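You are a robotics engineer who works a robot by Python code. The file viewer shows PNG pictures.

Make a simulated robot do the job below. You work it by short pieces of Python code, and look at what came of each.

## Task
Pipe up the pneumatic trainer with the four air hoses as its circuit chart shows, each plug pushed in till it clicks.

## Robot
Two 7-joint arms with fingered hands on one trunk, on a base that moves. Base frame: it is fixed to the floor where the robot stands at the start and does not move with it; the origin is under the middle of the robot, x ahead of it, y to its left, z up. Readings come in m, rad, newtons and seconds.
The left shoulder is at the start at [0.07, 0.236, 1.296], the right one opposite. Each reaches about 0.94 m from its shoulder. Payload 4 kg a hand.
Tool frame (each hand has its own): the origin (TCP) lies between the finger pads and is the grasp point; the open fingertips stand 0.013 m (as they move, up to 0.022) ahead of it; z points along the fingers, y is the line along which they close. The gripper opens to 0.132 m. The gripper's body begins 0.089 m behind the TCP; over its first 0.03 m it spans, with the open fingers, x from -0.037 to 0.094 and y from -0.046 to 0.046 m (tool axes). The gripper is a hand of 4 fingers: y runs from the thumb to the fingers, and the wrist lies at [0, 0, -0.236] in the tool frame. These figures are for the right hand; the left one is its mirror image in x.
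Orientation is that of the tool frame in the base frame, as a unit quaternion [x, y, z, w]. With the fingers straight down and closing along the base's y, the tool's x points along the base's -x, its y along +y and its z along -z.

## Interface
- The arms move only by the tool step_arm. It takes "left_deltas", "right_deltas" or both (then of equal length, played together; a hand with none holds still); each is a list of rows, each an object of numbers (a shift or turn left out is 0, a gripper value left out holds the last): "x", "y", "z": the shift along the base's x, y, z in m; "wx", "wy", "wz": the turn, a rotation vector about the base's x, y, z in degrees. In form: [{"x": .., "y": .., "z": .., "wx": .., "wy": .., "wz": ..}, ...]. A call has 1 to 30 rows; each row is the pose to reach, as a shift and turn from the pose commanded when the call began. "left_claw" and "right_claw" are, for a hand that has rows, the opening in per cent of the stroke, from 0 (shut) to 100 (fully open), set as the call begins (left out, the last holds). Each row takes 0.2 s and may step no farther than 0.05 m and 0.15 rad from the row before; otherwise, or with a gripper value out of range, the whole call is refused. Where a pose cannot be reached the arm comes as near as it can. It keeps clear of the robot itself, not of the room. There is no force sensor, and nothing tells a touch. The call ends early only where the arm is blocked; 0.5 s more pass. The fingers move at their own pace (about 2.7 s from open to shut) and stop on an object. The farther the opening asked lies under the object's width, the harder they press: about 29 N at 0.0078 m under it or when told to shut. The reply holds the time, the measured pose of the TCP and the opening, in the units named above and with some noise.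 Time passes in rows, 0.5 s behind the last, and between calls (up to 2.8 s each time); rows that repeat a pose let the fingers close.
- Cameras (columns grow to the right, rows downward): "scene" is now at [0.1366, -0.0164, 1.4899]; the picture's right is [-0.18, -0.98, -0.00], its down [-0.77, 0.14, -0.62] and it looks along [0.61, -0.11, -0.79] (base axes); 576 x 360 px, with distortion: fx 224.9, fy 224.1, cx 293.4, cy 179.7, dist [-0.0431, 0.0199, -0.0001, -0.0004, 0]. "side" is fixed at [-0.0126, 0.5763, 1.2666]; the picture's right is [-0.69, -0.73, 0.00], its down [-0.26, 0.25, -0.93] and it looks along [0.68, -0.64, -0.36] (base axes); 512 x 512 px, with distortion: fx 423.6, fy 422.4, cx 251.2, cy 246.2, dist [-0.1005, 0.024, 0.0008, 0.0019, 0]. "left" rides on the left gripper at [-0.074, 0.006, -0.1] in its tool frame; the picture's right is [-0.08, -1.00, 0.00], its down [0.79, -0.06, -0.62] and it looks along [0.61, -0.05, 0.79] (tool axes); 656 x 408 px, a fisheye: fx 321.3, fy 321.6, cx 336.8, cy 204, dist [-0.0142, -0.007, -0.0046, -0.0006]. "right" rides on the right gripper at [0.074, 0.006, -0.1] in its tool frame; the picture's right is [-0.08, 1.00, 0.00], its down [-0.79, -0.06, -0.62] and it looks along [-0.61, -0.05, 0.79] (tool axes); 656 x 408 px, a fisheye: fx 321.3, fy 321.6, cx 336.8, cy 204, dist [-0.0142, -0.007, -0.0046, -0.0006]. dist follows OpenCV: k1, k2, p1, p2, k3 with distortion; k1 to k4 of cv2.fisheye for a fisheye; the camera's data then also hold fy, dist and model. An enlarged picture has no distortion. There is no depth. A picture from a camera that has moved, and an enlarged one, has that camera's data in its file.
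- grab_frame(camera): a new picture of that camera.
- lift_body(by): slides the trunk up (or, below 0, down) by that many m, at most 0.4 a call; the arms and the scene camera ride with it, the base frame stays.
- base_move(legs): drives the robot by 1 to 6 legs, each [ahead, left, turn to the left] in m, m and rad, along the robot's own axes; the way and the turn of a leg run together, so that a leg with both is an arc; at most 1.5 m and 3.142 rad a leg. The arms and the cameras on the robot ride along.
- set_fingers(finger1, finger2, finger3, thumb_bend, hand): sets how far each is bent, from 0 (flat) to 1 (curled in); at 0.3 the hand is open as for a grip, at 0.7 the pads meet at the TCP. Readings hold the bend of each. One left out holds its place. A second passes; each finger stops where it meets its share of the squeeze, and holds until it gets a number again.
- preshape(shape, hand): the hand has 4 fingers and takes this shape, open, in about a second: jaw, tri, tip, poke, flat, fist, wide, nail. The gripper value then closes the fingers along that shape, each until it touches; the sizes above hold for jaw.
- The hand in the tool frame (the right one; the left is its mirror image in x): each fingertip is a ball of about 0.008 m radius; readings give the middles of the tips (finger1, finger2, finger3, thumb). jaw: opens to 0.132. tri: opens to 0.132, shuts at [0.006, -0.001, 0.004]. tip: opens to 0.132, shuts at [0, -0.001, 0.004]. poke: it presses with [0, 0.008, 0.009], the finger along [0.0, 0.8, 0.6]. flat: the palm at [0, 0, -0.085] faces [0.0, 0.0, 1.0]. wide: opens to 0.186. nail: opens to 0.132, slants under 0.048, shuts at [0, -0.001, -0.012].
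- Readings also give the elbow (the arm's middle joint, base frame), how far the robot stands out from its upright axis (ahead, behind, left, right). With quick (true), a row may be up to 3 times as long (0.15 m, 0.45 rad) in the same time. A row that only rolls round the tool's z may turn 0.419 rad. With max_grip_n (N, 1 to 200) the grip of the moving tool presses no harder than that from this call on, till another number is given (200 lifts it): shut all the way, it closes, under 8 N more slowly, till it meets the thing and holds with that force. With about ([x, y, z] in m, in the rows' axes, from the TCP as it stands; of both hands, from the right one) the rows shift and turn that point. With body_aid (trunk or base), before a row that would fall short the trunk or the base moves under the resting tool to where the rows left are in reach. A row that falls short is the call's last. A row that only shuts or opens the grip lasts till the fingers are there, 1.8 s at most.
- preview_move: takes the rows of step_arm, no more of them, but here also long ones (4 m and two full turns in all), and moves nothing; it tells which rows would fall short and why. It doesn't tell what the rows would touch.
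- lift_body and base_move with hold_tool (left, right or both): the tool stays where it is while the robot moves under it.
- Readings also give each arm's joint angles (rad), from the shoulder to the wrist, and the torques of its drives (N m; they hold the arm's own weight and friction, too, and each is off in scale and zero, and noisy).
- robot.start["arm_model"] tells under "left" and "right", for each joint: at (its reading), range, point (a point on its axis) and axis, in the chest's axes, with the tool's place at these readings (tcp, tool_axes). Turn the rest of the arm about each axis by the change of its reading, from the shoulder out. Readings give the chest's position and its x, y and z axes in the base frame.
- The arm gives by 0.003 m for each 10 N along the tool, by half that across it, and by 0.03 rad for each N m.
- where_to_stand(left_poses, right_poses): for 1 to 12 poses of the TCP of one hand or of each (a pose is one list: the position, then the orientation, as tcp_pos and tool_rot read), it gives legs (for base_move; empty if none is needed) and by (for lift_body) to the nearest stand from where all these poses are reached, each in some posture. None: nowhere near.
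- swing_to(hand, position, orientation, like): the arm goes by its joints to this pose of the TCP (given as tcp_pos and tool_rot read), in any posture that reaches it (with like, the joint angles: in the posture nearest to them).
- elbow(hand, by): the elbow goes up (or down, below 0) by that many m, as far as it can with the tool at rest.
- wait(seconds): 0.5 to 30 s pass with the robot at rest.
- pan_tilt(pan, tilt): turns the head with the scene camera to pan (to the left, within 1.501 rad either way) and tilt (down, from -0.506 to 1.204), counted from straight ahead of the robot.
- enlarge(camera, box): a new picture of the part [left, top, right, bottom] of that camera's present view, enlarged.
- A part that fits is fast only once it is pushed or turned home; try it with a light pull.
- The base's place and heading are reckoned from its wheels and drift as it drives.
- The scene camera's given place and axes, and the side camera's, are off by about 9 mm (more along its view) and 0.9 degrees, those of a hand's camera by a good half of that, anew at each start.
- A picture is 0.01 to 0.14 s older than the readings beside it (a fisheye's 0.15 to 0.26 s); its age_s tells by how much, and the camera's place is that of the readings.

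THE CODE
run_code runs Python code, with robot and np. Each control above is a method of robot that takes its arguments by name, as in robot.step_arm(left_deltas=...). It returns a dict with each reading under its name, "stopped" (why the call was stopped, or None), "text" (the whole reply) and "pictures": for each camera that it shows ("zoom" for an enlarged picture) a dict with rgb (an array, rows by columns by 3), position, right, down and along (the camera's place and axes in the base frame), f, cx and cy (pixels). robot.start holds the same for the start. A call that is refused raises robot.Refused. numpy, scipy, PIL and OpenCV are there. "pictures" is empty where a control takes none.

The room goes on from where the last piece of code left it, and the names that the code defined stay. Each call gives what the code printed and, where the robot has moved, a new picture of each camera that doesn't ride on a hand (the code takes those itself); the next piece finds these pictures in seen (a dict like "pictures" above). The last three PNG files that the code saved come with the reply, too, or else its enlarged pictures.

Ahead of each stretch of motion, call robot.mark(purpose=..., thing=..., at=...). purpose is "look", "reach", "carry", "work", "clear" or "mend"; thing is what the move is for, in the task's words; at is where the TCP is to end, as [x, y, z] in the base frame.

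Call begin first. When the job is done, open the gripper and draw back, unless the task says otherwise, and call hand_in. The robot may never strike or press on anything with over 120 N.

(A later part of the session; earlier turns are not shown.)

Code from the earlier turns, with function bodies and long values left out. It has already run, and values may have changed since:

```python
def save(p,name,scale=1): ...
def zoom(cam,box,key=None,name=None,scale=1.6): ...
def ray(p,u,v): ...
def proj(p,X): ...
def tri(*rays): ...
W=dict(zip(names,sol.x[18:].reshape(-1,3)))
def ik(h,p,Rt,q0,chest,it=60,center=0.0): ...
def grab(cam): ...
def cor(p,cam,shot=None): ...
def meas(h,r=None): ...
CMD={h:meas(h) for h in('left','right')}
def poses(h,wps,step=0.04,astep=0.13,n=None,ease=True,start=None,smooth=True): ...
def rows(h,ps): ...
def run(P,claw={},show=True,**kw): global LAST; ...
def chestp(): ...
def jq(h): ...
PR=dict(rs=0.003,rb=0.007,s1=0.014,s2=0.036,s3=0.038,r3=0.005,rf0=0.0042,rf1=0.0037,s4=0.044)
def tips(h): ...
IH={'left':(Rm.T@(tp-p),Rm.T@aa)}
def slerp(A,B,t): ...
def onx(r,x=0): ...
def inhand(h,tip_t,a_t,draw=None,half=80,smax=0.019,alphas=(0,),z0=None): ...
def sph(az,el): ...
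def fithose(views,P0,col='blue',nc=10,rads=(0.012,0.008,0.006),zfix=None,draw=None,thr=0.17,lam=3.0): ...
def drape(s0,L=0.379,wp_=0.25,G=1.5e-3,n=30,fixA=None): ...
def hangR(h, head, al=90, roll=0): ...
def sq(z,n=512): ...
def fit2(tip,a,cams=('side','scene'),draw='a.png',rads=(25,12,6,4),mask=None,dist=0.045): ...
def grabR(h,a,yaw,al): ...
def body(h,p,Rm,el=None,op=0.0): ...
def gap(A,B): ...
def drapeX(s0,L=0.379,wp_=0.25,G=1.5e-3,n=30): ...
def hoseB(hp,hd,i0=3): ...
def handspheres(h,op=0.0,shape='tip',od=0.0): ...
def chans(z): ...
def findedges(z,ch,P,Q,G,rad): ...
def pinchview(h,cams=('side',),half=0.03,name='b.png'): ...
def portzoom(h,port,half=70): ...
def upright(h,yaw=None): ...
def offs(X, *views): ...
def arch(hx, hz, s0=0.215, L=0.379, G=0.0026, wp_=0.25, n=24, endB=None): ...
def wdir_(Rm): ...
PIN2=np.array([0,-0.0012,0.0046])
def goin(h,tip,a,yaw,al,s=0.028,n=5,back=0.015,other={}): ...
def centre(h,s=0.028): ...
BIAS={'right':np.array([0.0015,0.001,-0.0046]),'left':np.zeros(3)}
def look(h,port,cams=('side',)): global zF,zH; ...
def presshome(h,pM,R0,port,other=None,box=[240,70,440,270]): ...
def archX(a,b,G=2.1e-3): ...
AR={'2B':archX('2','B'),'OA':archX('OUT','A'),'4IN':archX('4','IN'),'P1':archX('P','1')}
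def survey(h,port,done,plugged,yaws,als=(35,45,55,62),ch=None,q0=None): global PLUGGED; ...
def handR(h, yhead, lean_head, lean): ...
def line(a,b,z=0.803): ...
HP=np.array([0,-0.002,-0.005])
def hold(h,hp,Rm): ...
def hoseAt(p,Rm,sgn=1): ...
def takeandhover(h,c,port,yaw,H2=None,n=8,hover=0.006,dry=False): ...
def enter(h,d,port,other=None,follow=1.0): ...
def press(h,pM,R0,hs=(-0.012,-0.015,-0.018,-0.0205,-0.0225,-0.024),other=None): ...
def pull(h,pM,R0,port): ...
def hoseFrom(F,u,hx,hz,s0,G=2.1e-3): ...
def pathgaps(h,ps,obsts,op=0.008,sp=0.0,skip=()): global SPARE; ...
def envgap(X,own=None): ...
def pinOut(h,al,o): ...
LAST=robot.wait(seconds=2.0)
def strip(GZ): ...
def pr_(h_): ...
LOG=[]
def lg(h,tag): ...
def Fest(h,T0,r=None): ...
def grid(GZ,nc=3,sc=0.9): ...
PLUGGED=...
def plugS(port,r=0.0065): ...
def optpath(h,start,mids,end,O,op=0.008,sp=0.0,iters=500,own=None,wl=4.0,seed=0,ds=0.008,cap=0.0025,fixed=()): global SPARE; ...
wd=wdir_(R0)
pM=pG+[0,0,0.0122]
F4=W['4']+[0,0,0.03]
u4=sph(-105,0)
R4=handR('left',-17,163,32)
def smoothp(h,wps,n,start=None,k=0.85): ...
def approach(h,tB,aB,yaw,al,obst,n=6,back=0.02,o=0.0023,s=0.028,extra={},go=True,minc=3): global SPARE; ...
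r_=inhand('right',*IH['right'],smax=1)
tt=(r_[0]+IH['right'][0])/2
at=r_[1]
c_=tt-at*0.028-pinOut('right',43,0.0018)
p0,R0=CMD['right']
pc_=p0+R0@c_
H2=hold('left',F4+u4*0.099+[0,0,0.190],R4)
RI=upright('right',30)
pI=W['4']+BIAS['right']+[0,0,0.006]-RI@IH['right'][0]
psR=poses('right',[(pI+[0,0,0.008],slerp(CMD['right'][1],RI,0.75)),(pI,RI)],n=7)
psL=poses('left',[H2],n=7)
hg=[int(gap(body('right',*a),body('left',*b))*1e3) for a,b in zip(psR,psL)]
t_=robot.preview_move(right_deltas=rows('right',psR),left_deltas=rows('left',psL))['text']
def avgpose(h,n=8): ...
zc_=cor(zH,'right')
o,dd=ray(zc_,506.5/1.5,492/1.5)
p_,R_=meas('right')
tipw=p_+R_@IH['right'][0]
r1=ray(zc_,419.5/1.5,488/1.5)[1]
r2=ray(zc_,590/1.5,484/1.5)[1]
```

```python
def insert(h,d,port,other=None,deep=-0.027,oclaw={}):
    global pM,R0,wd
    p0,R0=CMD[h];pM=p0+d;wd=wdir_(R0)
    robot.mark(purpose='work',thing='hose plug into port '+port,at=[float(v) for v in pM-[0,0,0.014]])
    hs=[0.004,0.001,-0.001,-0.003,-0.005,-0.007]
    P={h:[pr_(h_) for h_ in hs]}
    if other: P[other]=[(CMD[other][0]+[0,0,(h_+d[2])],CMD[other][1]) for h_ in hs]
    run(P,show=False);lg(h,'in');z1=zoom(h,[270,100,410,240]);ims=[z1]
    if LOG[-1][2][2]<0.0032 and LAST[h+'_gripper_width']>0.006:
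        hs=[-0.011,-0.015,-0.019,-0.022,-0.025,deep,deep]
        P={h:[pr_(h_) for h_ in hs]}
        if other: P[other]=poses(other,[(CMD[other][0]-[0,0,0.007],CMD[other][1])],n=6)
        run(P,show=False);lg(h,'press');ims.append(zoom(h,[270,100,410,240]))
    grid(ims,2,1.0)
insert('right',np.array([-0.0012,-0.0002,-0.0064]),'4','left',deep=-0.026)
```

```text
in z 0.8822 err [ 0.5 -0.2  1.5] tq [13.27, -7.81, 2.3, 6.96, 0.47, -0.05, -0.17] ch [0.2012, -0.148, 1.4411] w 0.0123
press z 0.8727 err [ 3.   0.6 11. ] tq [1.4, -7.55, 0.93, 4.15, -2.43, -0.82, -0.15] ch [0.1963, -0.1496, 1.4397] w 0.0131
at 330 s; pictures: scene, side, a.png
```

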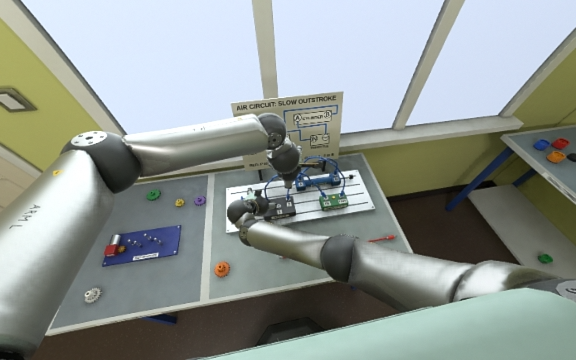

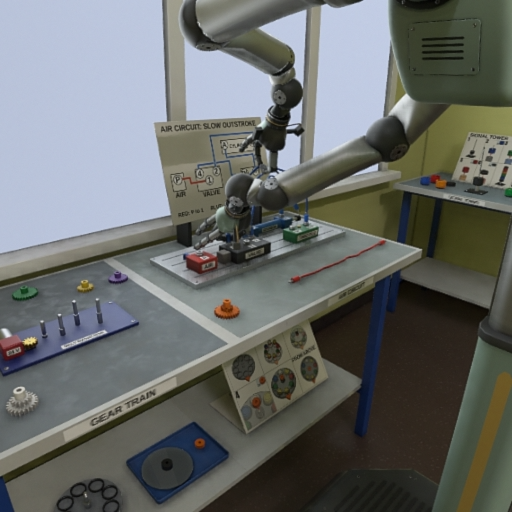

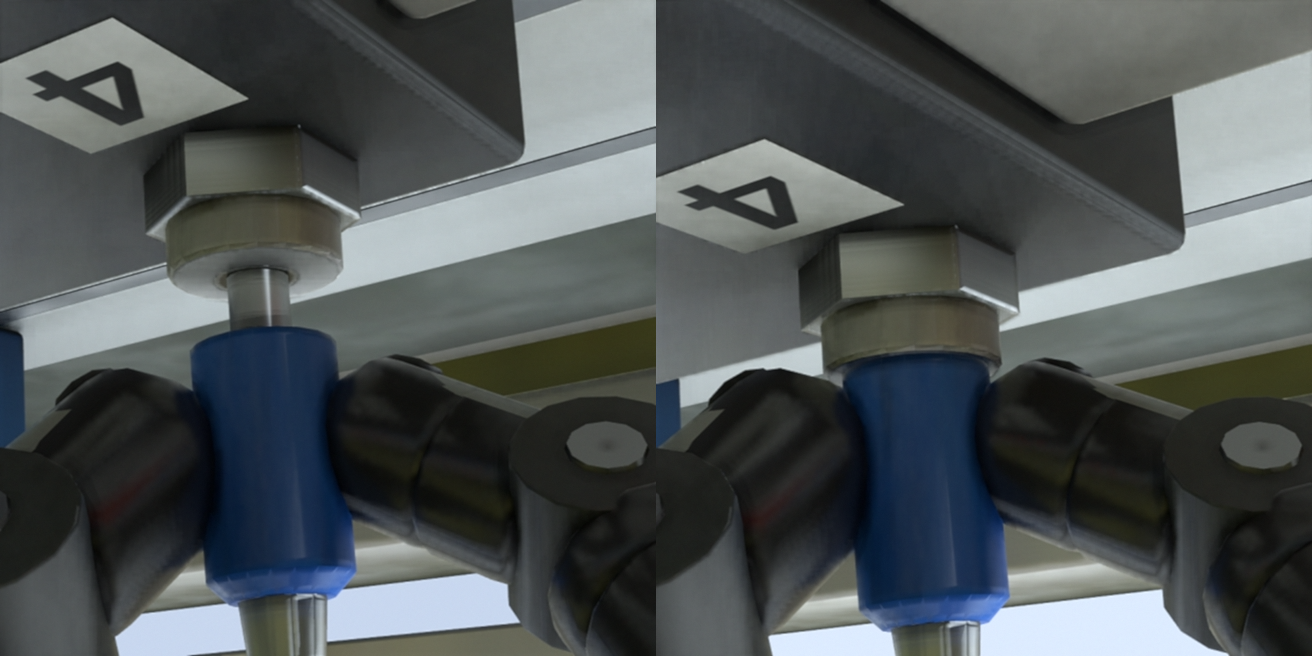

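```python
def lightpull(h,port,hp_=-0.0108):
    robot.mark(purpose='work',thing='light pull on the plug in port '+port,at=[float(v) for v in pr_(hp_)[0]])
    run({h:[pr_(h_) for h_ in (-0.020,-0.014,hp_,hp_)]},show=False);lg(h,'pull');return zoom(h,[285,125,385,225])
save(lightpull('right','4'),'a.png',1.0);PLUGGED.add('4')
zs0=cor(zoom('side',[250,160,340,250]),'side');zc0=cor(zoom('scene',[280,150,360,215]),'scene')
save(zs0,'b.png',1.6);save(zc0,'c.png',1.6)
hp=meas('left')[0]+meas('left')[1]@HP;print(hp-F4,np.linalg.norm((hp-F4)[:2]))
Hs,tm,am=hoseFrom(F4,u4,np.linalg.norm((hp-F4)[:2]),hp[2]-F4[2],0.213);print(tm,am,proj(zs0,tm)*1.6,proj(zc0,tm)*1.6)
print(arch(None,None,endB=0.2406,G=2.1e-3,s0=0.213)[4])
```

```text
pull z 0.8739 err [ 1.1 -0.6 -3. ] tq [17.86, -8.26, 2.79, 8.12, 1.7, 0.21, -0.25] ch [0.2018, -0.1482, 1.4406] w 0.012
[-0.0221 -0.0944  0.17  ] 0.09692893942694752
[ 0.7696 -0.3545  0.9049] [-0.0962 -0.359  -0.9284] [404.096  516.6973] [485.0501 434.4192]
[0.1439 0.1174]
at 332 s; pictures: scene, side, a.png, b.png, c.png
```

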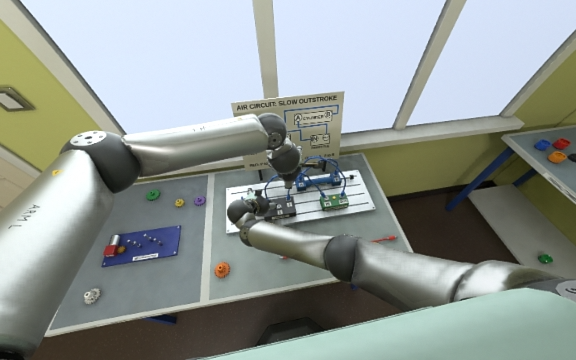

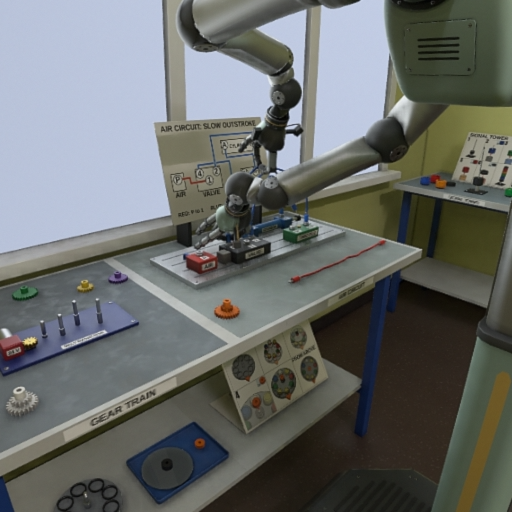

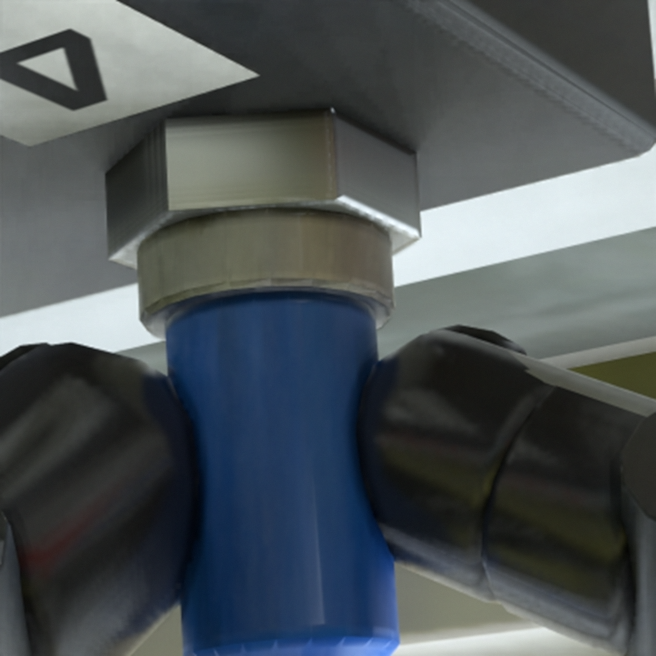

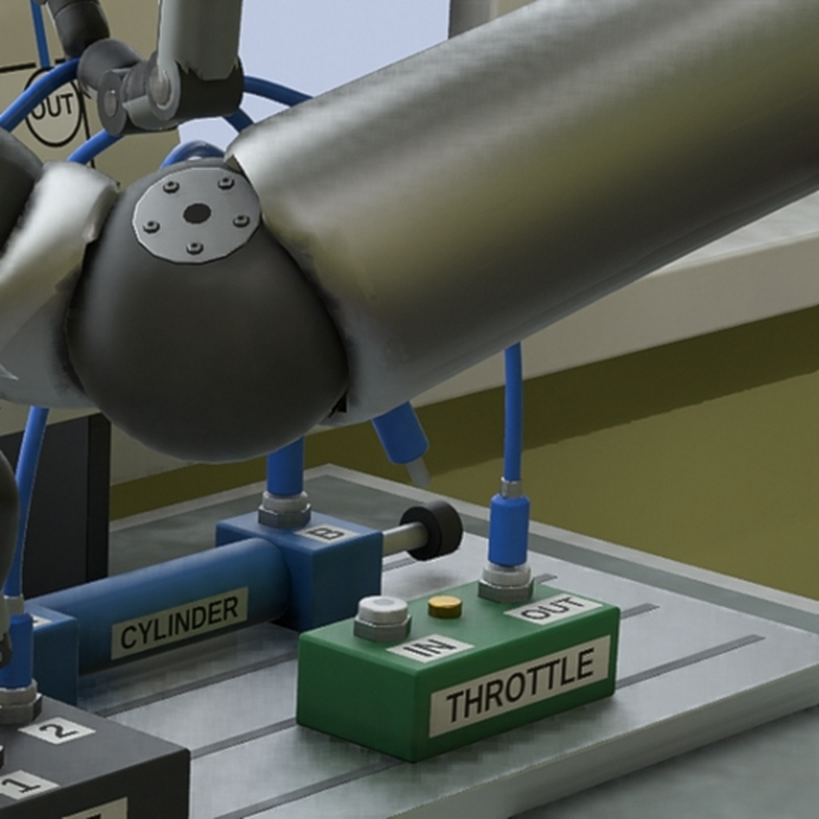

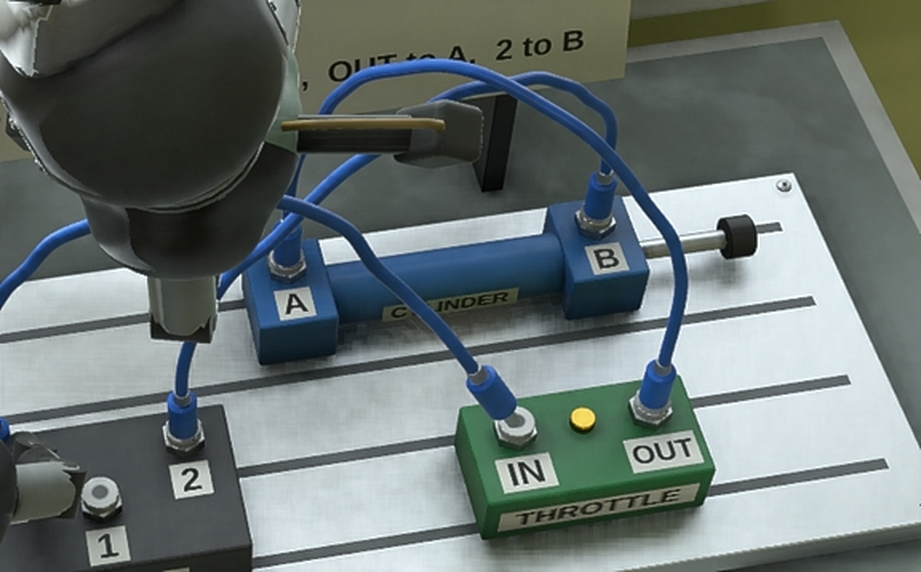

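```python
t_,e=tri(ray(zs0,423/1.6,485/1.6),ray(zc0,515/1.6,424/1.6));print(t_,e)
dT=t_-tm;aS=np.array([-0.11,-0.44,-0.89])
for hd,hx,hz in ((-103,0.097,0.17),(-100,0.125,0.152),(-99,0.13,0.148),(-99,0.135,0.143),(-97,0.14,0.135),(-96.3,0.143,0.125)):
    u_=sph(hd,0);Hs,tm_,am_=hoseFrom(F4,u_,hx,hz,0.213);Hh_=hold('left',F4+u_*hx+[0,0,hz],handR('left',-15,165,34))
    q,e,m,el=ik('left',*Hh_,jq('left'),chestp(),center=0.15);Bl=body('left',*Hh_,el)
    print(hd,hx,hz,(tm_+dT).round(3),am_.round(2),'m',round(m,2),'L-2B',round(gap(Bl,AR['2B'])*1e3),'L-OA',round(gap(Bl,AR['OA'])*1e3),'hose-2B',round(gap(Hs,AR['2B'])*1e3))
```

```text
[ 0.7693 -0.3657  0.913 ] [0.0018426364611498574, 0.001842636461149832]
-103 0.097 0.17 [ 0.777 -0.368  0.913] [-0.08 -0.36 -0.93] m 0.23 L-2B 71 L-OA 91 hose-2B 60
-100 0.125 0.152 [ 0.784 -0.392  0.889] [-0.06 -0.34 -0.94] m 0.38 L-2B 46 L-OA 60 hose-2B 54
-99 0.13 0.148 [ 0.788 -0.396  0.884] [-0.05 -0.34 -0.94] m 0.41 L-2B 41 L-OA 54 hose-2B 51
-99 0.135 0.143 [ 0.787 -0.4    0.878] [-0.05 -0.33 -0.94] m 0.4 L-2B 36 L-OA 47 hose-2B 50
-97 0.14 0.135 [ 0.796 -0.401  0.866] [-0.04 -0.32 -0.95] m 0.39 L-2B 26 L-OA 38 hose-2B 42
-96.3 0.143 0.125 [ 0.799 -0.398  0.85 ] [-0.03 -0.29 -0.96] m 0.38 L-2B 17 L-OA 27 hose-2B 36
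at 332 s; pictures: none, as the robot has not moved
```

```python
R4b=handR('left',-15,165,34);u5=sph(-100.5,0)
H3a=hold('left',F4+u5*0.118+[0,0,0.155],R4b);Hs,tm5,am5=hoseFrom(F4,u5,0.118,0.155,0.213);tm5=tm5+dT;aS=np.array([-0.08,-0.42,-0.90]);aS/=np.linalg.norm(aS)
q,e,m,elL=ik('left',*H3a,jq('left'),chestp(),center=0.15)
for yaw,al in ((10,48),(18,48),(25,48),(18,54),(18,42)):
    RG_=grabR('right',aS,yaw,al);pG_=tm5-aS*0.028-RG_@PIN2
    q,e,m,el=ik('right',pG_,RG_,jq('right'),chestp(),center=0.15);SPARE=0;Bd=body('right',pG_,RG_,el,op=0.008);SPARE=1.3
    print(yaw,al,q.round(2),round(m,2),'left',gap(Bd,body('left',*H3a,elL)).round(3),'hose',gap(Bd,Hs[:-3]).round(3),'arch',gap(Bd,AR['2B']).round(3),gap(Bd,AR['OA']).round(3),envgap(Bd).round(3))
RG_=grabR('right',aS,18,48);pG_=tm5-aS*0.028-RG_@PIN2;bd=-RG_[:,2]+aS*(RG_[:,2]@aS);bd/=np.linalg.norm(bd)
p4n=pr_(-0.014)[0];R0=CMD['right'][1]
wR=[(p4n+wd*0.028+[0,0,0.012],R0),(np.array([0.745,-0.165,0.915]),slerp(R0,RG_,0.3)),(np.array([0.725,-0.29,0.922]),slerp(R0,RG_,0.8)),(pG_+bd*0.042,RG_)]
psR=poses('right',wR,start=(p4n,R0),n=13);psL=poses('left',[H3a],n=8)
OB={'2B':AR['2B'],'OA':AR['OA'],'hose':Hs,'plugs':np.vstack([plugS(k) for k in PLUGGED]),'left':body('left',*H3a,elL),'hang':np.c_[tm5-np.outer(np.linspace(0.003,0.04,6),aS),np.full(6,0.007)]}
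pathgaps('right',psR,OB,skip=('port4',))
SPARE=0;mg=min(min(gap(body('right',*a,op=0.008),O) for O in OB.values()) for a in psR);SPARE=1.3
t_=robot.preview_move(right_deltas=rows('right',psR))['text'];print(t_[:60],mg)
```

```text
10 48 [ 0.69  0.55 -1.64  1.56  0.87 -1.38 -0.94] 0.6 left 0.031 hose 0.028 arch 0.031 0.039 0.021
18 48 [ 0.8   0.49 -1.81  1.5   0.81 -1.51 -0.69] 0.49 left 0.024 hose 0.028 arch 0.031 0.044 0.02
25 48 [ 0.84  0.44 -1.85  1.44  0.72 -1.61 -0.5 ] 0.4 left 0.018 hose 0.028 arch 0.035 0.047 0.021
18 54 [ 0.9   0.46 -2.04  1.47  0.89 -1.52 -0.58] 0.49 left 0.032 hose 0.028 arch 0.031 0.044 0.02
18 42 [ 0.7   0.49 -1.58  1.5   0.74 -1.53 -0.79] 0.48 left 0.02 hose 0.028 arch 0.032 0.043 0.021
2B [59, 74, 79, 83, 85, 81, 76, 75, 67, 54, 44, 41, 43]
OA [166, 182, 190, 195, 194, 188, 184, 175, 155, 135, 112, 88, 77]
hose [16, 26, 35, 48, 59, 47, 39, 41, 53, 62, 49, 39, 31]
plugs [10, 23, 33, 48, 61, 52, 45, 47, 56, 54, 44, 40, 41]
left [91, 75, 63, 55, 56, 60, 63, 52, 43, 38, 35, 36, 38]
hang [184, 189, 182, 172, 156, 137, 118, 99, 80, 63, 47, 35, 31]
right clear: [('portP', 11, 'f1', 1), ('port1', 14, 'th', 0), ('valve', 16, 'th', 0), ('air', 16, 'f1', 0), ('port2', 34, 'f3', 11)]
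every row is in reach
right fingertips at the last pose, as  0.010170636497241828
at 332 s; pictures: scene, side
```

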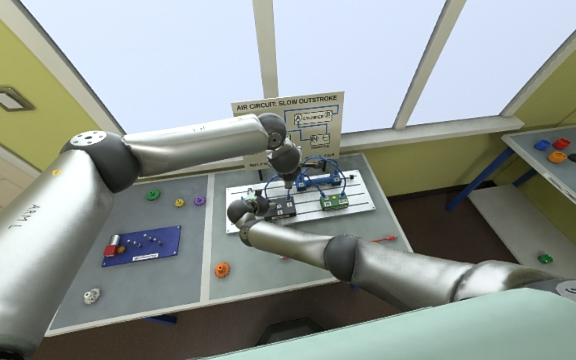

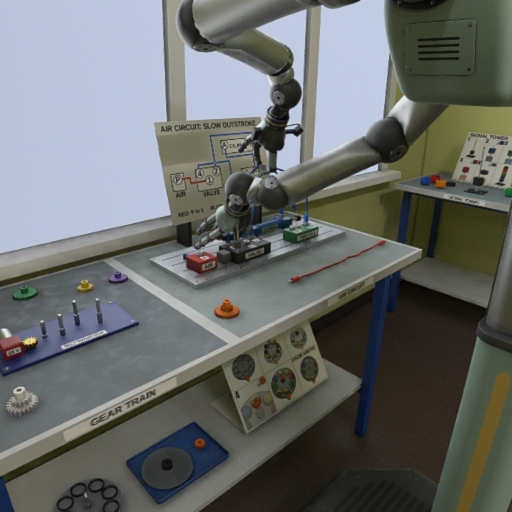

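```python
RG_=grabR('right',aS,13,51);pG_=tm5-aS*0.028-RG_@PIN2;bd=-RG_[:,2]+aS*(RG_[:,2]@aS);bd/=np.linalg.norm(bd)
wR=[(p4n+wd*0.028+[0,0,0.012],R0),(np.array([0.745,-0.165,0.915]),slerp(R0,RG_,0.3)),(np.array([0.725,-0.29,0.922]),slerp(R0,RG_,0.8)),(pG_+bd*0.042,RG_)]
psR=poses('right',wR,start=(p4n,R0),n=13);psL=[CMD['left']]*2+poses('left',[H3a],n=8)
SPARE=0;mg=min(min(gap(body('right',*a,op=0.008),O) for O in OB.values()) for a in psR);SPARE=1.3;print(mg)
if mg>0.006:
    robot.mark(purpose='clear',thing='plug in port 4',at=[float(v) for v in wR[0][0]])
    run({'right':[(p4n,R0)]*4},{'right':22},show=False);print(LAST['right_gripper_width']);z1=zoom('right',[285,125,385,225])
    robot.mark(purpose='reach',thing='third blue hose, plug for IN',at=[float(v) for v in pG_])
    run({'right':psR+[psR[-1]],'left':psL})
    save(np.hstack([z1['rgb'][124:532],grab('right')['rgb']]),'c.png',1.4)
    zs0=cor(zoom('side',[250,160,340,250]),'side');zc0=cor(zoom('scene',[280,150,360,215]),'scene')
    save(zc0,'a.png',1.6)
    tB,aB=fit2(tm5+BIAS['right'],aS,cams=('right',),rads=(70,45,25,12,6,4),dist=0.045,draw='b.png')
```

```text
0.010219556611704074
0.0302
right tcp [ 0.7409 -0.3579  0.9187] err mm [-0.8  1.9  0.5] rot err [-0.18 -0.03 -0.25] w 0.0273 
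  q [0.948, 0.468, -2.157, 1.613, 1.056, -1.595, -0.7] elbow [0.5141, -0.5188, 1.2385] 
  tq [15.53, 2.03, 5.35, 3.61, 0.83, 0.03, -0.15] chest [0.2011, -0.1503, 1.4406]
left tcp [ 0.8085 -0.26    1.0444] err mm [-0.5  0.2  0.3] rot err [ 0.3   0.04 -0.12] w 0.0004 
  q [1.375, 0.037, -1.707, 1.405, -1.07, -0.688, 2.532] elbow [0.6061, 0.0693, 1.3711] 
  tq [20.07, -1.53, 9.2, 1.44, 0.46, -0.57, 0.06] chest [0.2011, -0.1503, 1.4406]
tip [ 0.7852 -0.3881  0.895 ] axis [-0.2783 -0.7234 -0.6319] res 0.0
at 340 s; pictures: scene, side, c.png, a.png, b.png
```

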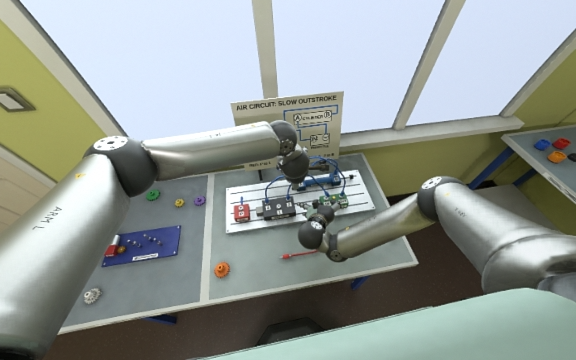

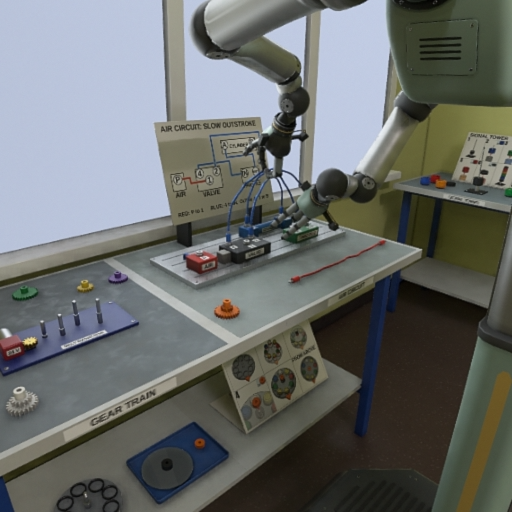

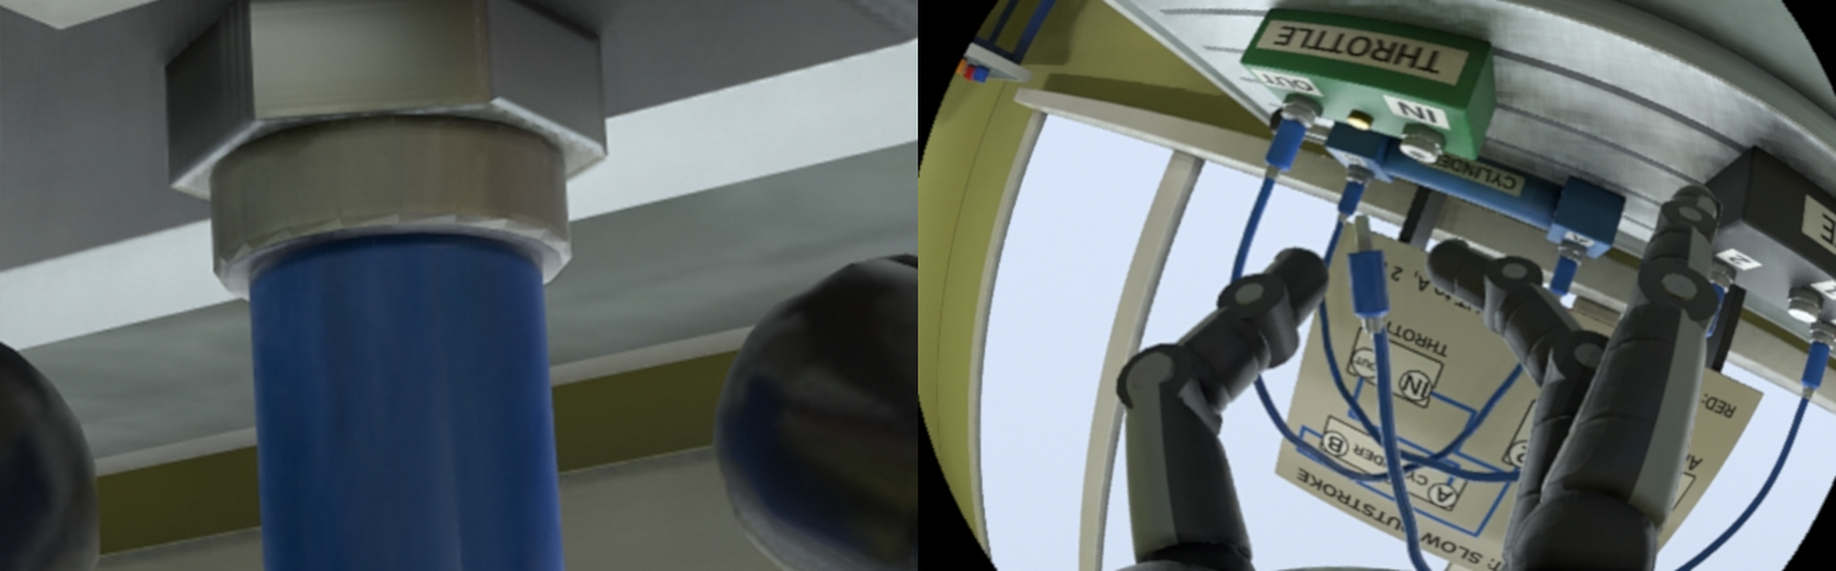

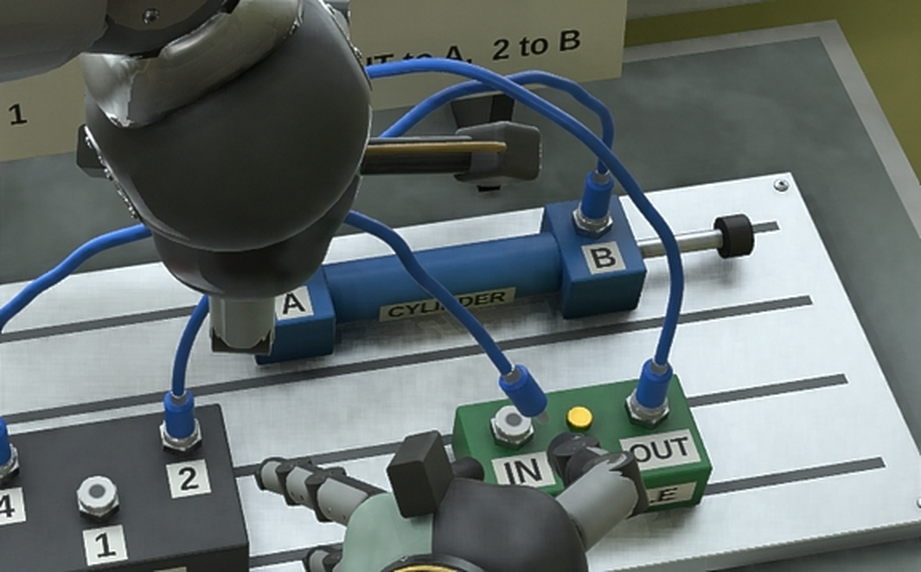

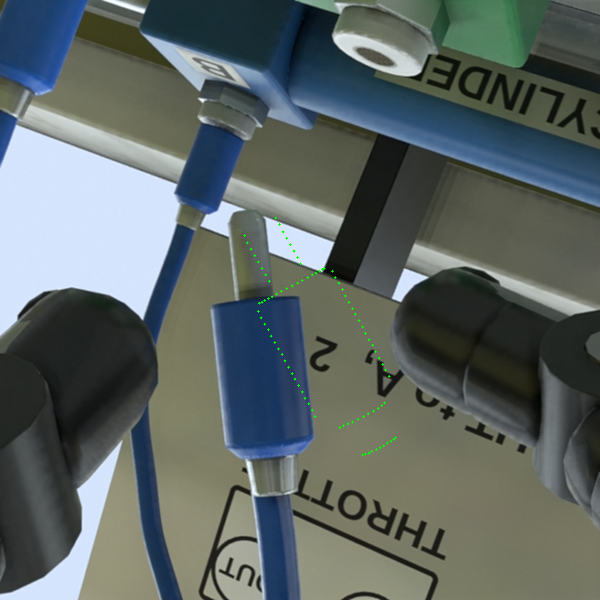

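```python
tips('right')
fr_=cor(grab('right'),'right');frb=dict(fr_);frb['position']=fr_['position']-BIAS['right']
t_,e=tri(ray(zc0,545/1.6,423/1.6),ray(frb,1361/1.4-656,216/1.4));f_,e2=tri(ray(zc0,508/1.6,369/1.6),ray(frb,1378/1.4-656,333/1.4));print(t_,e,f_,e2,np.linalg.norm(t_-f_))
tB0,aB0=t_+BIAS['right'],(t_-f_)/np.linalg.norm(t_-f_);print(tB0,aB0)
for i in range(3):
    tB,aB=fit2(tB0,aB0,cams=('right',),rads=(25,12,6,4),dist=0.04,draw='b.png')
```

```text
tool [[0.0229, 0.0933, -0.005], [0.0002, 0.0223, 0.0065], [-0.0226, 0.0999, -0.0095], [0.0003, -0.0241, 0.0038]] [0.08, 0.61, 0.02, 0.62]
base [[0.7412, -0.2781, 0.8649], [0.75, -0.3412, 0.9053], [0.7702, -0.2617, 0.8969], [0.7384, -0.3808, 0.9268]]
[ 0.771  -0.3852  0.902 ] [0.0009642240007798677, 0.0009642240007798446] [ 0.7777 -0.3649  0.9404] [5.263331735415856e-05, 5.263331735415039e-05] 0.04399175232013184
[ 0.7729 -0.3849  0.8976] [-0.152  -0.4629 -0.8733]
tip [ 0.7767 -0.3855  0.8965] axis [-0.1175 -0.4545 -0.883 ] res 0.11
tip [ 0.7766 -0.3854  0.8965] axis [-0.1201 -0.4538 -0.883 ] res 0.11
tip [ 0.7767 -0.3855  0.8965] axis [-0.1173 -0.4544 -0.883 ] res 0.1
at 340 s; pictures: b.png
```

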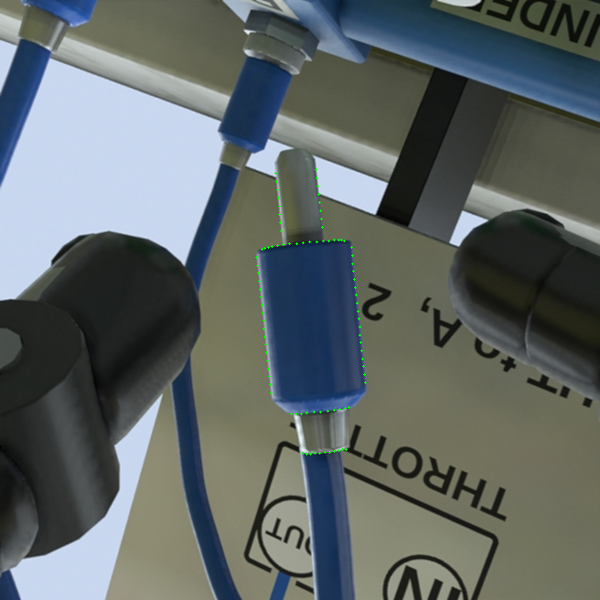

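```python
tB=np.array([0.7755,-0.3853,0.8967]);aB=np.array([-0.125,-0.456,-0.881]);aB/=np.linalg.norm(aB)
c_=approach('right',tB,aB,13,50,{'2B':AR['2B'],'OA':AR['OA'],'left':body('left',*CMD['left'],np.array(LAST['left_elbow']))},n=5)
```

```text
2B [50, 46, 41, 37, 35]
OA [71, 66, 58, 50, 46]
left [45, 37, 30, 27, 25]
plug [23, 20, 14, 9, 8]
right clear: [('valve', 22, 'f1', 3), ('port2', 27, 'f3', 4), ('board', 42, 'f1', 0), ('portIN', 45, 'f2', 4), ('thr', 52, 'f2', 4)]
right tcp [ 0.7749 -0.3691  0.9237] err mm [1. 0. 0.] rot err [0.12 0.14 0.23] w 0.0273 
  q [0.822, 0.511, -1.85, 1.553, 0.913, -1.525, -0.846] elbow [0.4935, -0.5283, 1.2169] 
  tq [15.22, 1.67, 6.27, 5.42, 0.86, 0.15, -0.15] chest [0.2011, -0.1505, 1.4406]
right tip(tool) [ 0.0217 -0.0007  0.0255] axis [0.7715 0.0052 0.6361] alpha 50.5 pinch s 0.0297 off [-0.0012  0.0001  0.0015] 0.0019 gap 0.0464 score 59.5 | base [ 0.7761 -0.386   0.8948] [-0.1328 -0.4483 -0.884 ]
corr [ 1.5636 -0.0172  1.3504]
at 342 s; pictures: scene, side, a.png
```

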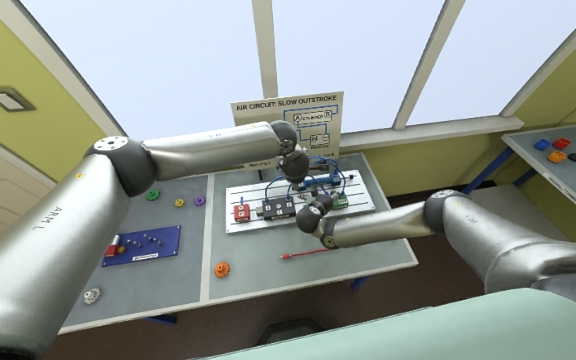

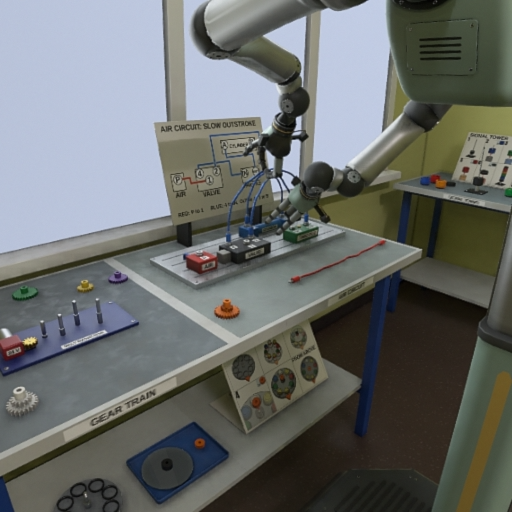

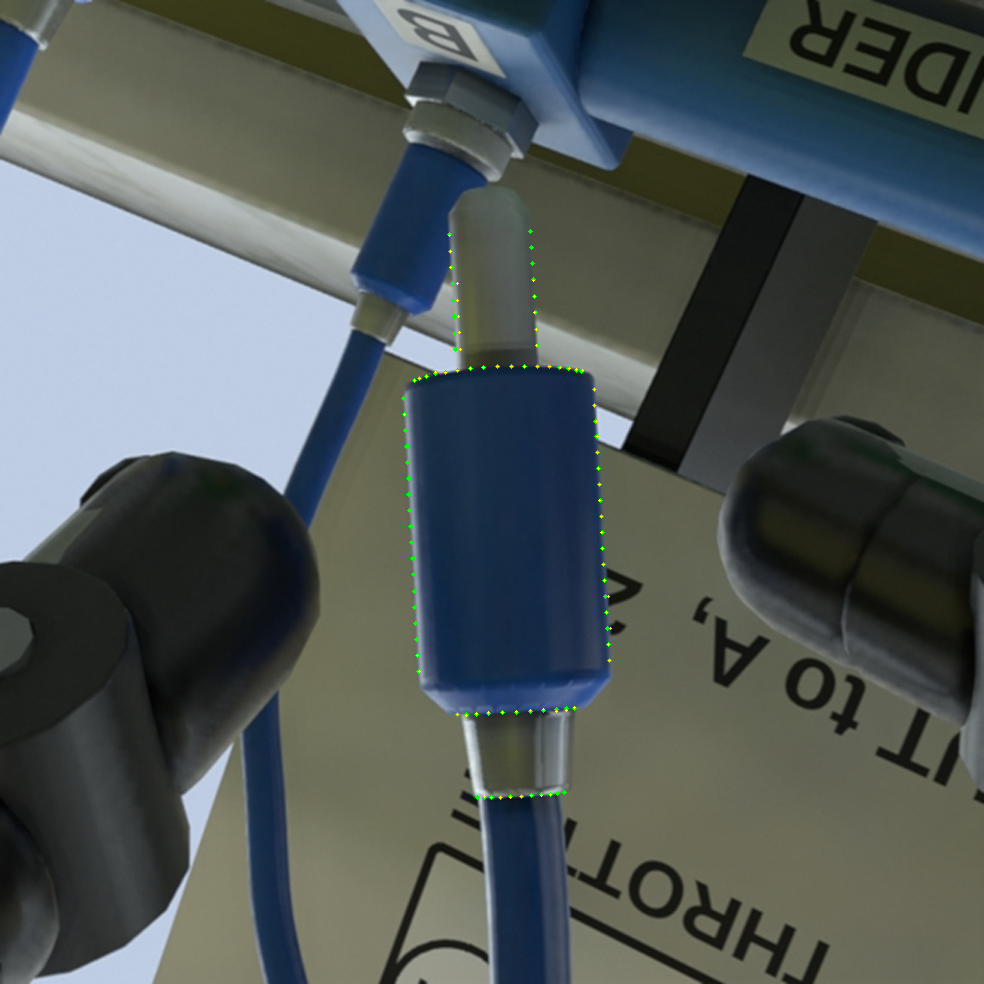

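```python
def closeon(h,al,o=0.0022,s=0.028):
    r_=inhand(h,*IH[h],smax=1);tt=(r_[0]+IH[h][0])/2;at=r_[1]
    c_=tt-at*s-pinOut(h,al,o);print(c_*1e3)
    p0,R0=CMD[h];pc_=p0+R0@c_
    run({h:[(pc_,R0)]*5},{h:0});tips(h)
    IH[h]=inhand(h,tt-c_,at,draw='a.png',alphas=(0,4,-4))
closeon('right',50)
```

```text
right tip(tool) [ 0.0216 -0.0007  0.0257] axis [0.7694 0.0058 0.6387] alpha 50.3 pinch s 0.0297 off [-0.0013  0.      0.0015] 0.002 gap 0.0464 score 60.0 | base [ 0.7763 -0.3861  0.8948] [-0.1294 -0.4485 -0.8844]
[ 1.5114 -0.0542  1.4377]
right tcp [ 0.7736 -0.3691  0.9229] err mm [-0.1  1.1  1. ] rot err [ 0.26 -0.09  0.24] w 0.0096 
  q [0.82, 0.511, -1.852, 1.552, 0.915, -1.522, -0.843] elbow [0.493, -0.5299, 1.2171] 
  tq [15.18, 1.82, 6.02, 4.96, 0.89, 0.13, -0.17] chest [0.201, -0.1505, 1.4406]
tool [[0.0233, 0.092, -0.0026], [-0.0002, 0.0114, 0.0046], [-0.0227, 0.0941, -0.0047], [0.0003, -0.0127, 0.003]] [0.12, 0.69, 0.1, 0.67]
base [[0.7731, -0.2932, 0.8658], [0.779, -0.3614, 0.915], [0.8052, -0.2813, 0.8967], [0.7729, -0.3815, 0.9269]]
right tip(tool) [ 0.02   -0.0013  0.0242] axis [ 0.7705 -0.0124  0.6373] alpha 50.4 pinch s 0.0284 off [-0.0019 -0.0003  0.0023] 0.0029 gap 0.0241 score 42.5 | base [ 0.7751 -0.3854  0.8961] [-0.1311 -0.4615 -0.8774]
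at 343 s; pictures: scene, side, a.png
```

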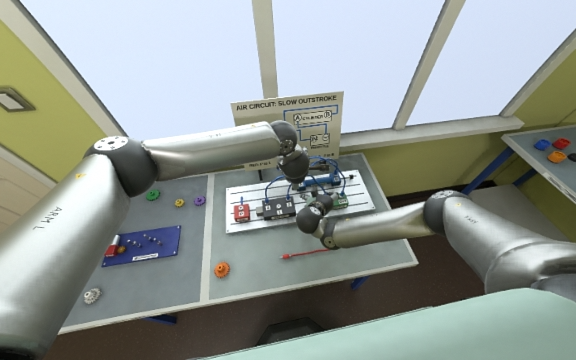

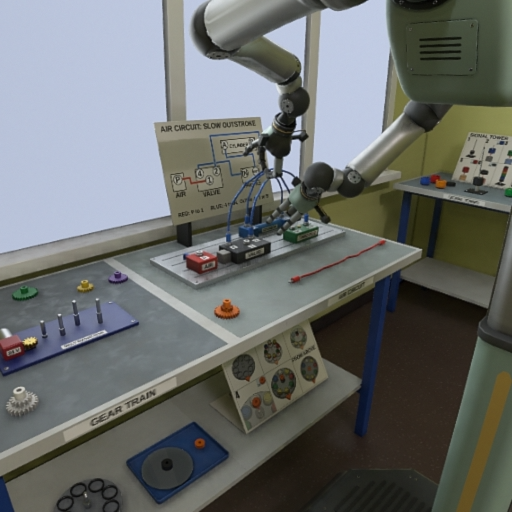

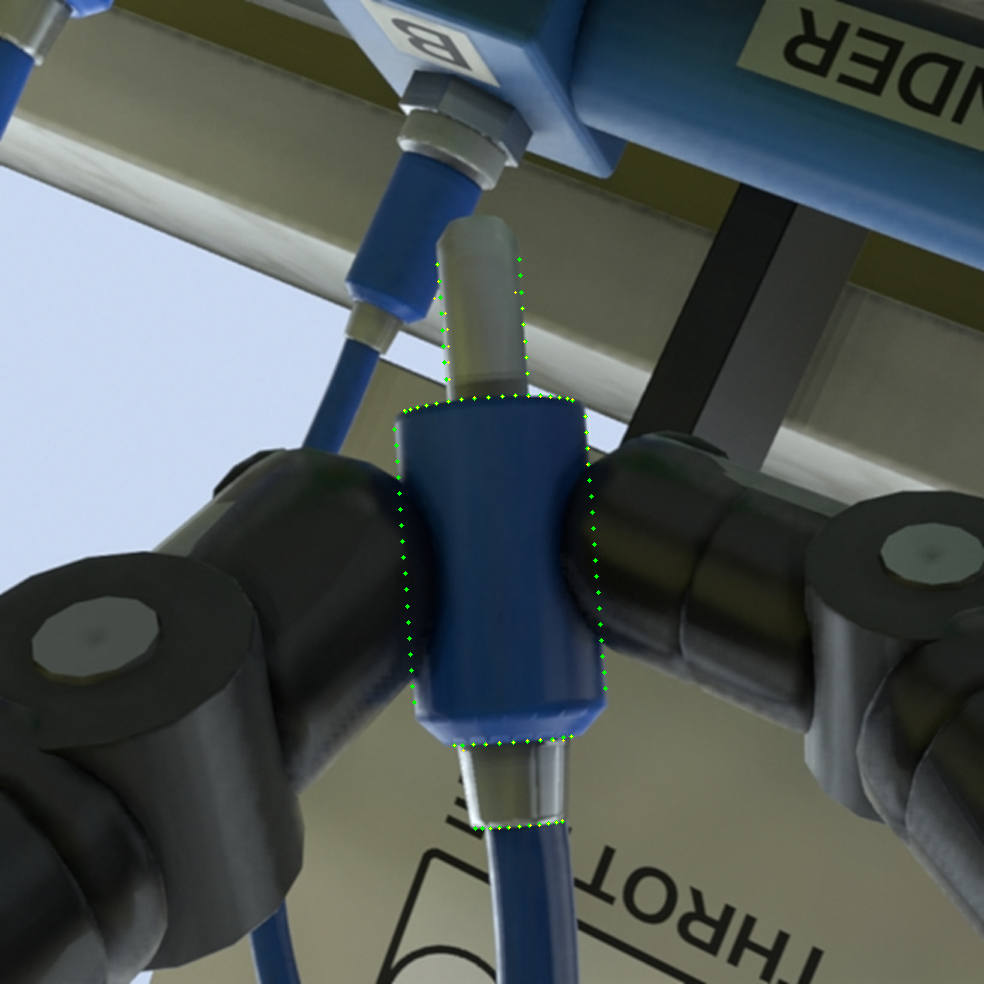

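```python
u6=sph(-97.5,0);H4=hold('left',F4+u6*0.138+[0,0,0.136],R4b)
RI=upright('right',16);pI=W['IN']+BIAS['right']+[0,0,0.006]-RI@IH['right'][0]
psR=poses('right',[(pI+[-0.004,0.001,0.011],slerp(CMD['right'][1],RI,0.75)),(pI,RI)],n=9);psL=poses('left',[H4],n=9)
pathgaps('right',psR,{'arch':AR['2B'],'OA':AR['OA']},op=0,sp=0.5);hg=[int(gap(body('right',*a),body('left',*b))*1e3) for a,b in zip(psR,psL)];print(hg,gap(body('left',*H4),AR['2B']),gap(body('left',*H4),AR['OA']))
t_=robot.preview_move(right_deltas=rows('right',psR),left_deltas=rows('left',psL))['text'];print(t_[:60])
if t_.startswith('every') and min(hg)>15:
    robot.mark(purpose='carry',thing='third blue hose, plug for IN',at=[float(v) for v in pI])
    run({'right':psR+[psR[-1]],'left':psL});tips('right')
    look('right','IN',('side',))
    p_,R_=meas('right');dp=W['IN']+BIAS['right']-p_-R_@IH['right'][0];print('predicted port-tip',dp*1e3)
```

```text
arch [43, 42, 42, 42, 42, 42, 43, 45, 46]
OA [48, 44, 40, 37, 34, 32, 30, 28, 28]
right clear: [('portOUT', 20, 'th', 8), ('portIN', 20, 'th', 8), ('thr', 32, 'th', 8), ('valve', 32, 'f1', 0), ('port2', 36, 'f3', 0)]
[29, 33, 38, 43, 48, 49, 51, 54, 56] 0.027763530244249764 0.039486680357911065
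every row is in reach
left fingertips at the last pose, as n
right tcp [ 0.7954 -0.3805  0.8938] err mm [-0.7 -1.  -0.8] rot err [0.07 0.16 0.09] w 0.0093 
  q [0.377, 0.628, -1.182, 1.602, 0.555, -0.988, -0.557] elbow [0.3853, -0.5656, 1.1696] 
  tq [11.66, 5.01, 5.58, 7.4, 0.96, 0.37, -0.06] chest [0.2003, -0.1507, 1.4398]
left tcp [ 0.8125 -0.2813  1.0244] err mm [-0.  -0.3 -0.7] rot err [ 0.3   0.04 -0.12] w 0.0004 
  q [1.356, -0.033, -1.744, 1.3, -1.009, -0.672, 2.499] elbow [0.6004, 0.0462, 1.3572] 
  tq [19.64, -2.15, 8.4, 1.63, 0.64, -0.64, 0.01] chest [0.2003, -0.1507, 1.4398]
tool [[0.0236, 0.0773, 0.0034], [-0.0002, 0.0114, 0.0046], [-0.0229, 0.0776, 0.0032], [-0.0002, -0.0142, 0.0029]] [0.27, 0.68, 0.26, 0.66]
base [[0.8047, -0.3025, 0.8745], [0.8021, -0.3705, 0.8912], [0.8331, -0.3108, 0.9103], [0.7938, -0.3948, 0.8919]]
right tip(tool) [ 0.0183 -0.0036  0.0256] axis [ 0.7318 -0.102   0.6738] alpha 47.4 pinch s 0.0283 off [-0.0024  0.0007  0.0028] 0.0037 gap 0.0256 score 34.0 | base [ 0.8022 -0.3858  0.8633] [ 0.0234 -0.0995 -0.9948]
predicted port-tip [-0.688   3.836  -5.5124]
at 347 s; pictures: scene, side, a.png, b.png
```

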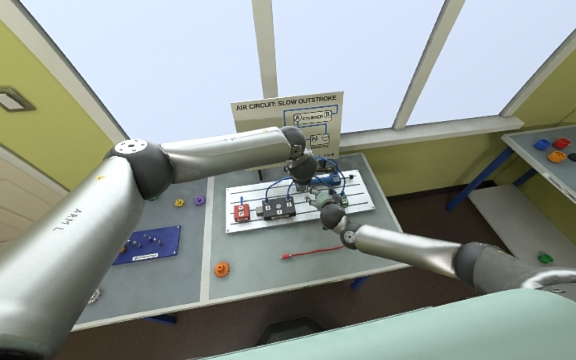

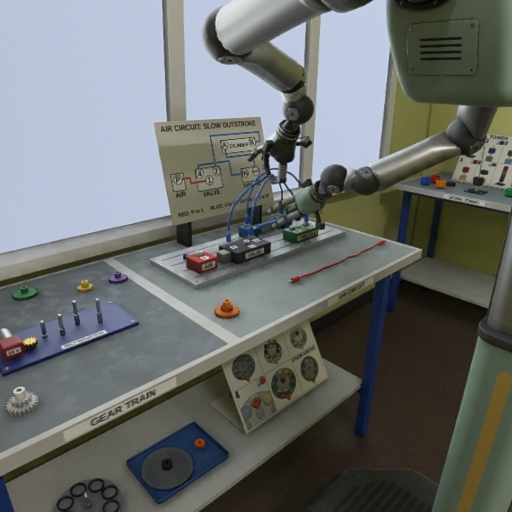

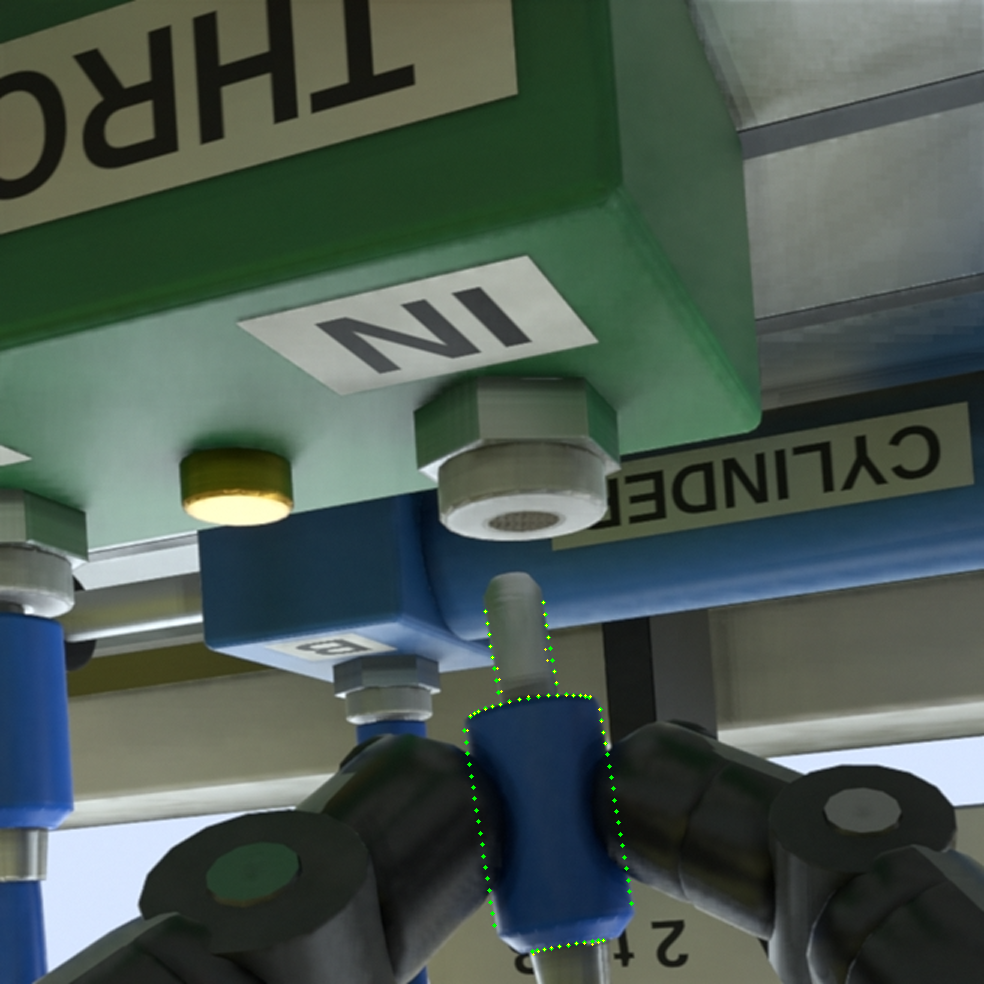

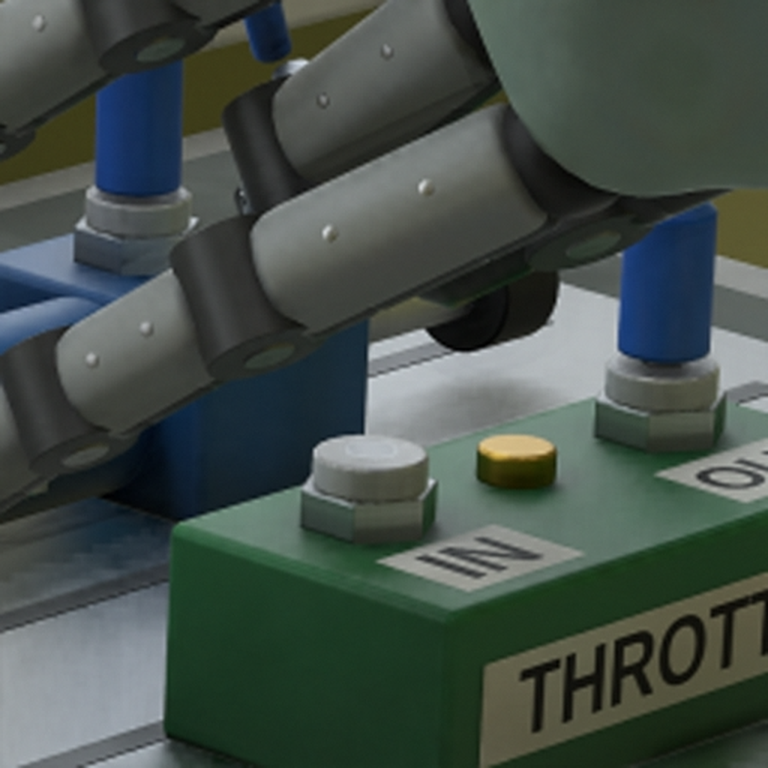

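```python
zs0=cor(zoom('side',[220,155,320,250]),'side');zc0=cor(zoom('scene',[260,150,350,220]),'scene')
save(zs0,'b.png',1.6);save(zc0,'c.png',1.6);save(zoom('right',[270,170,430,330]),'a.png',1.3)
```

```text
at 348 s; pictures: b.png, c.png, a.png
```

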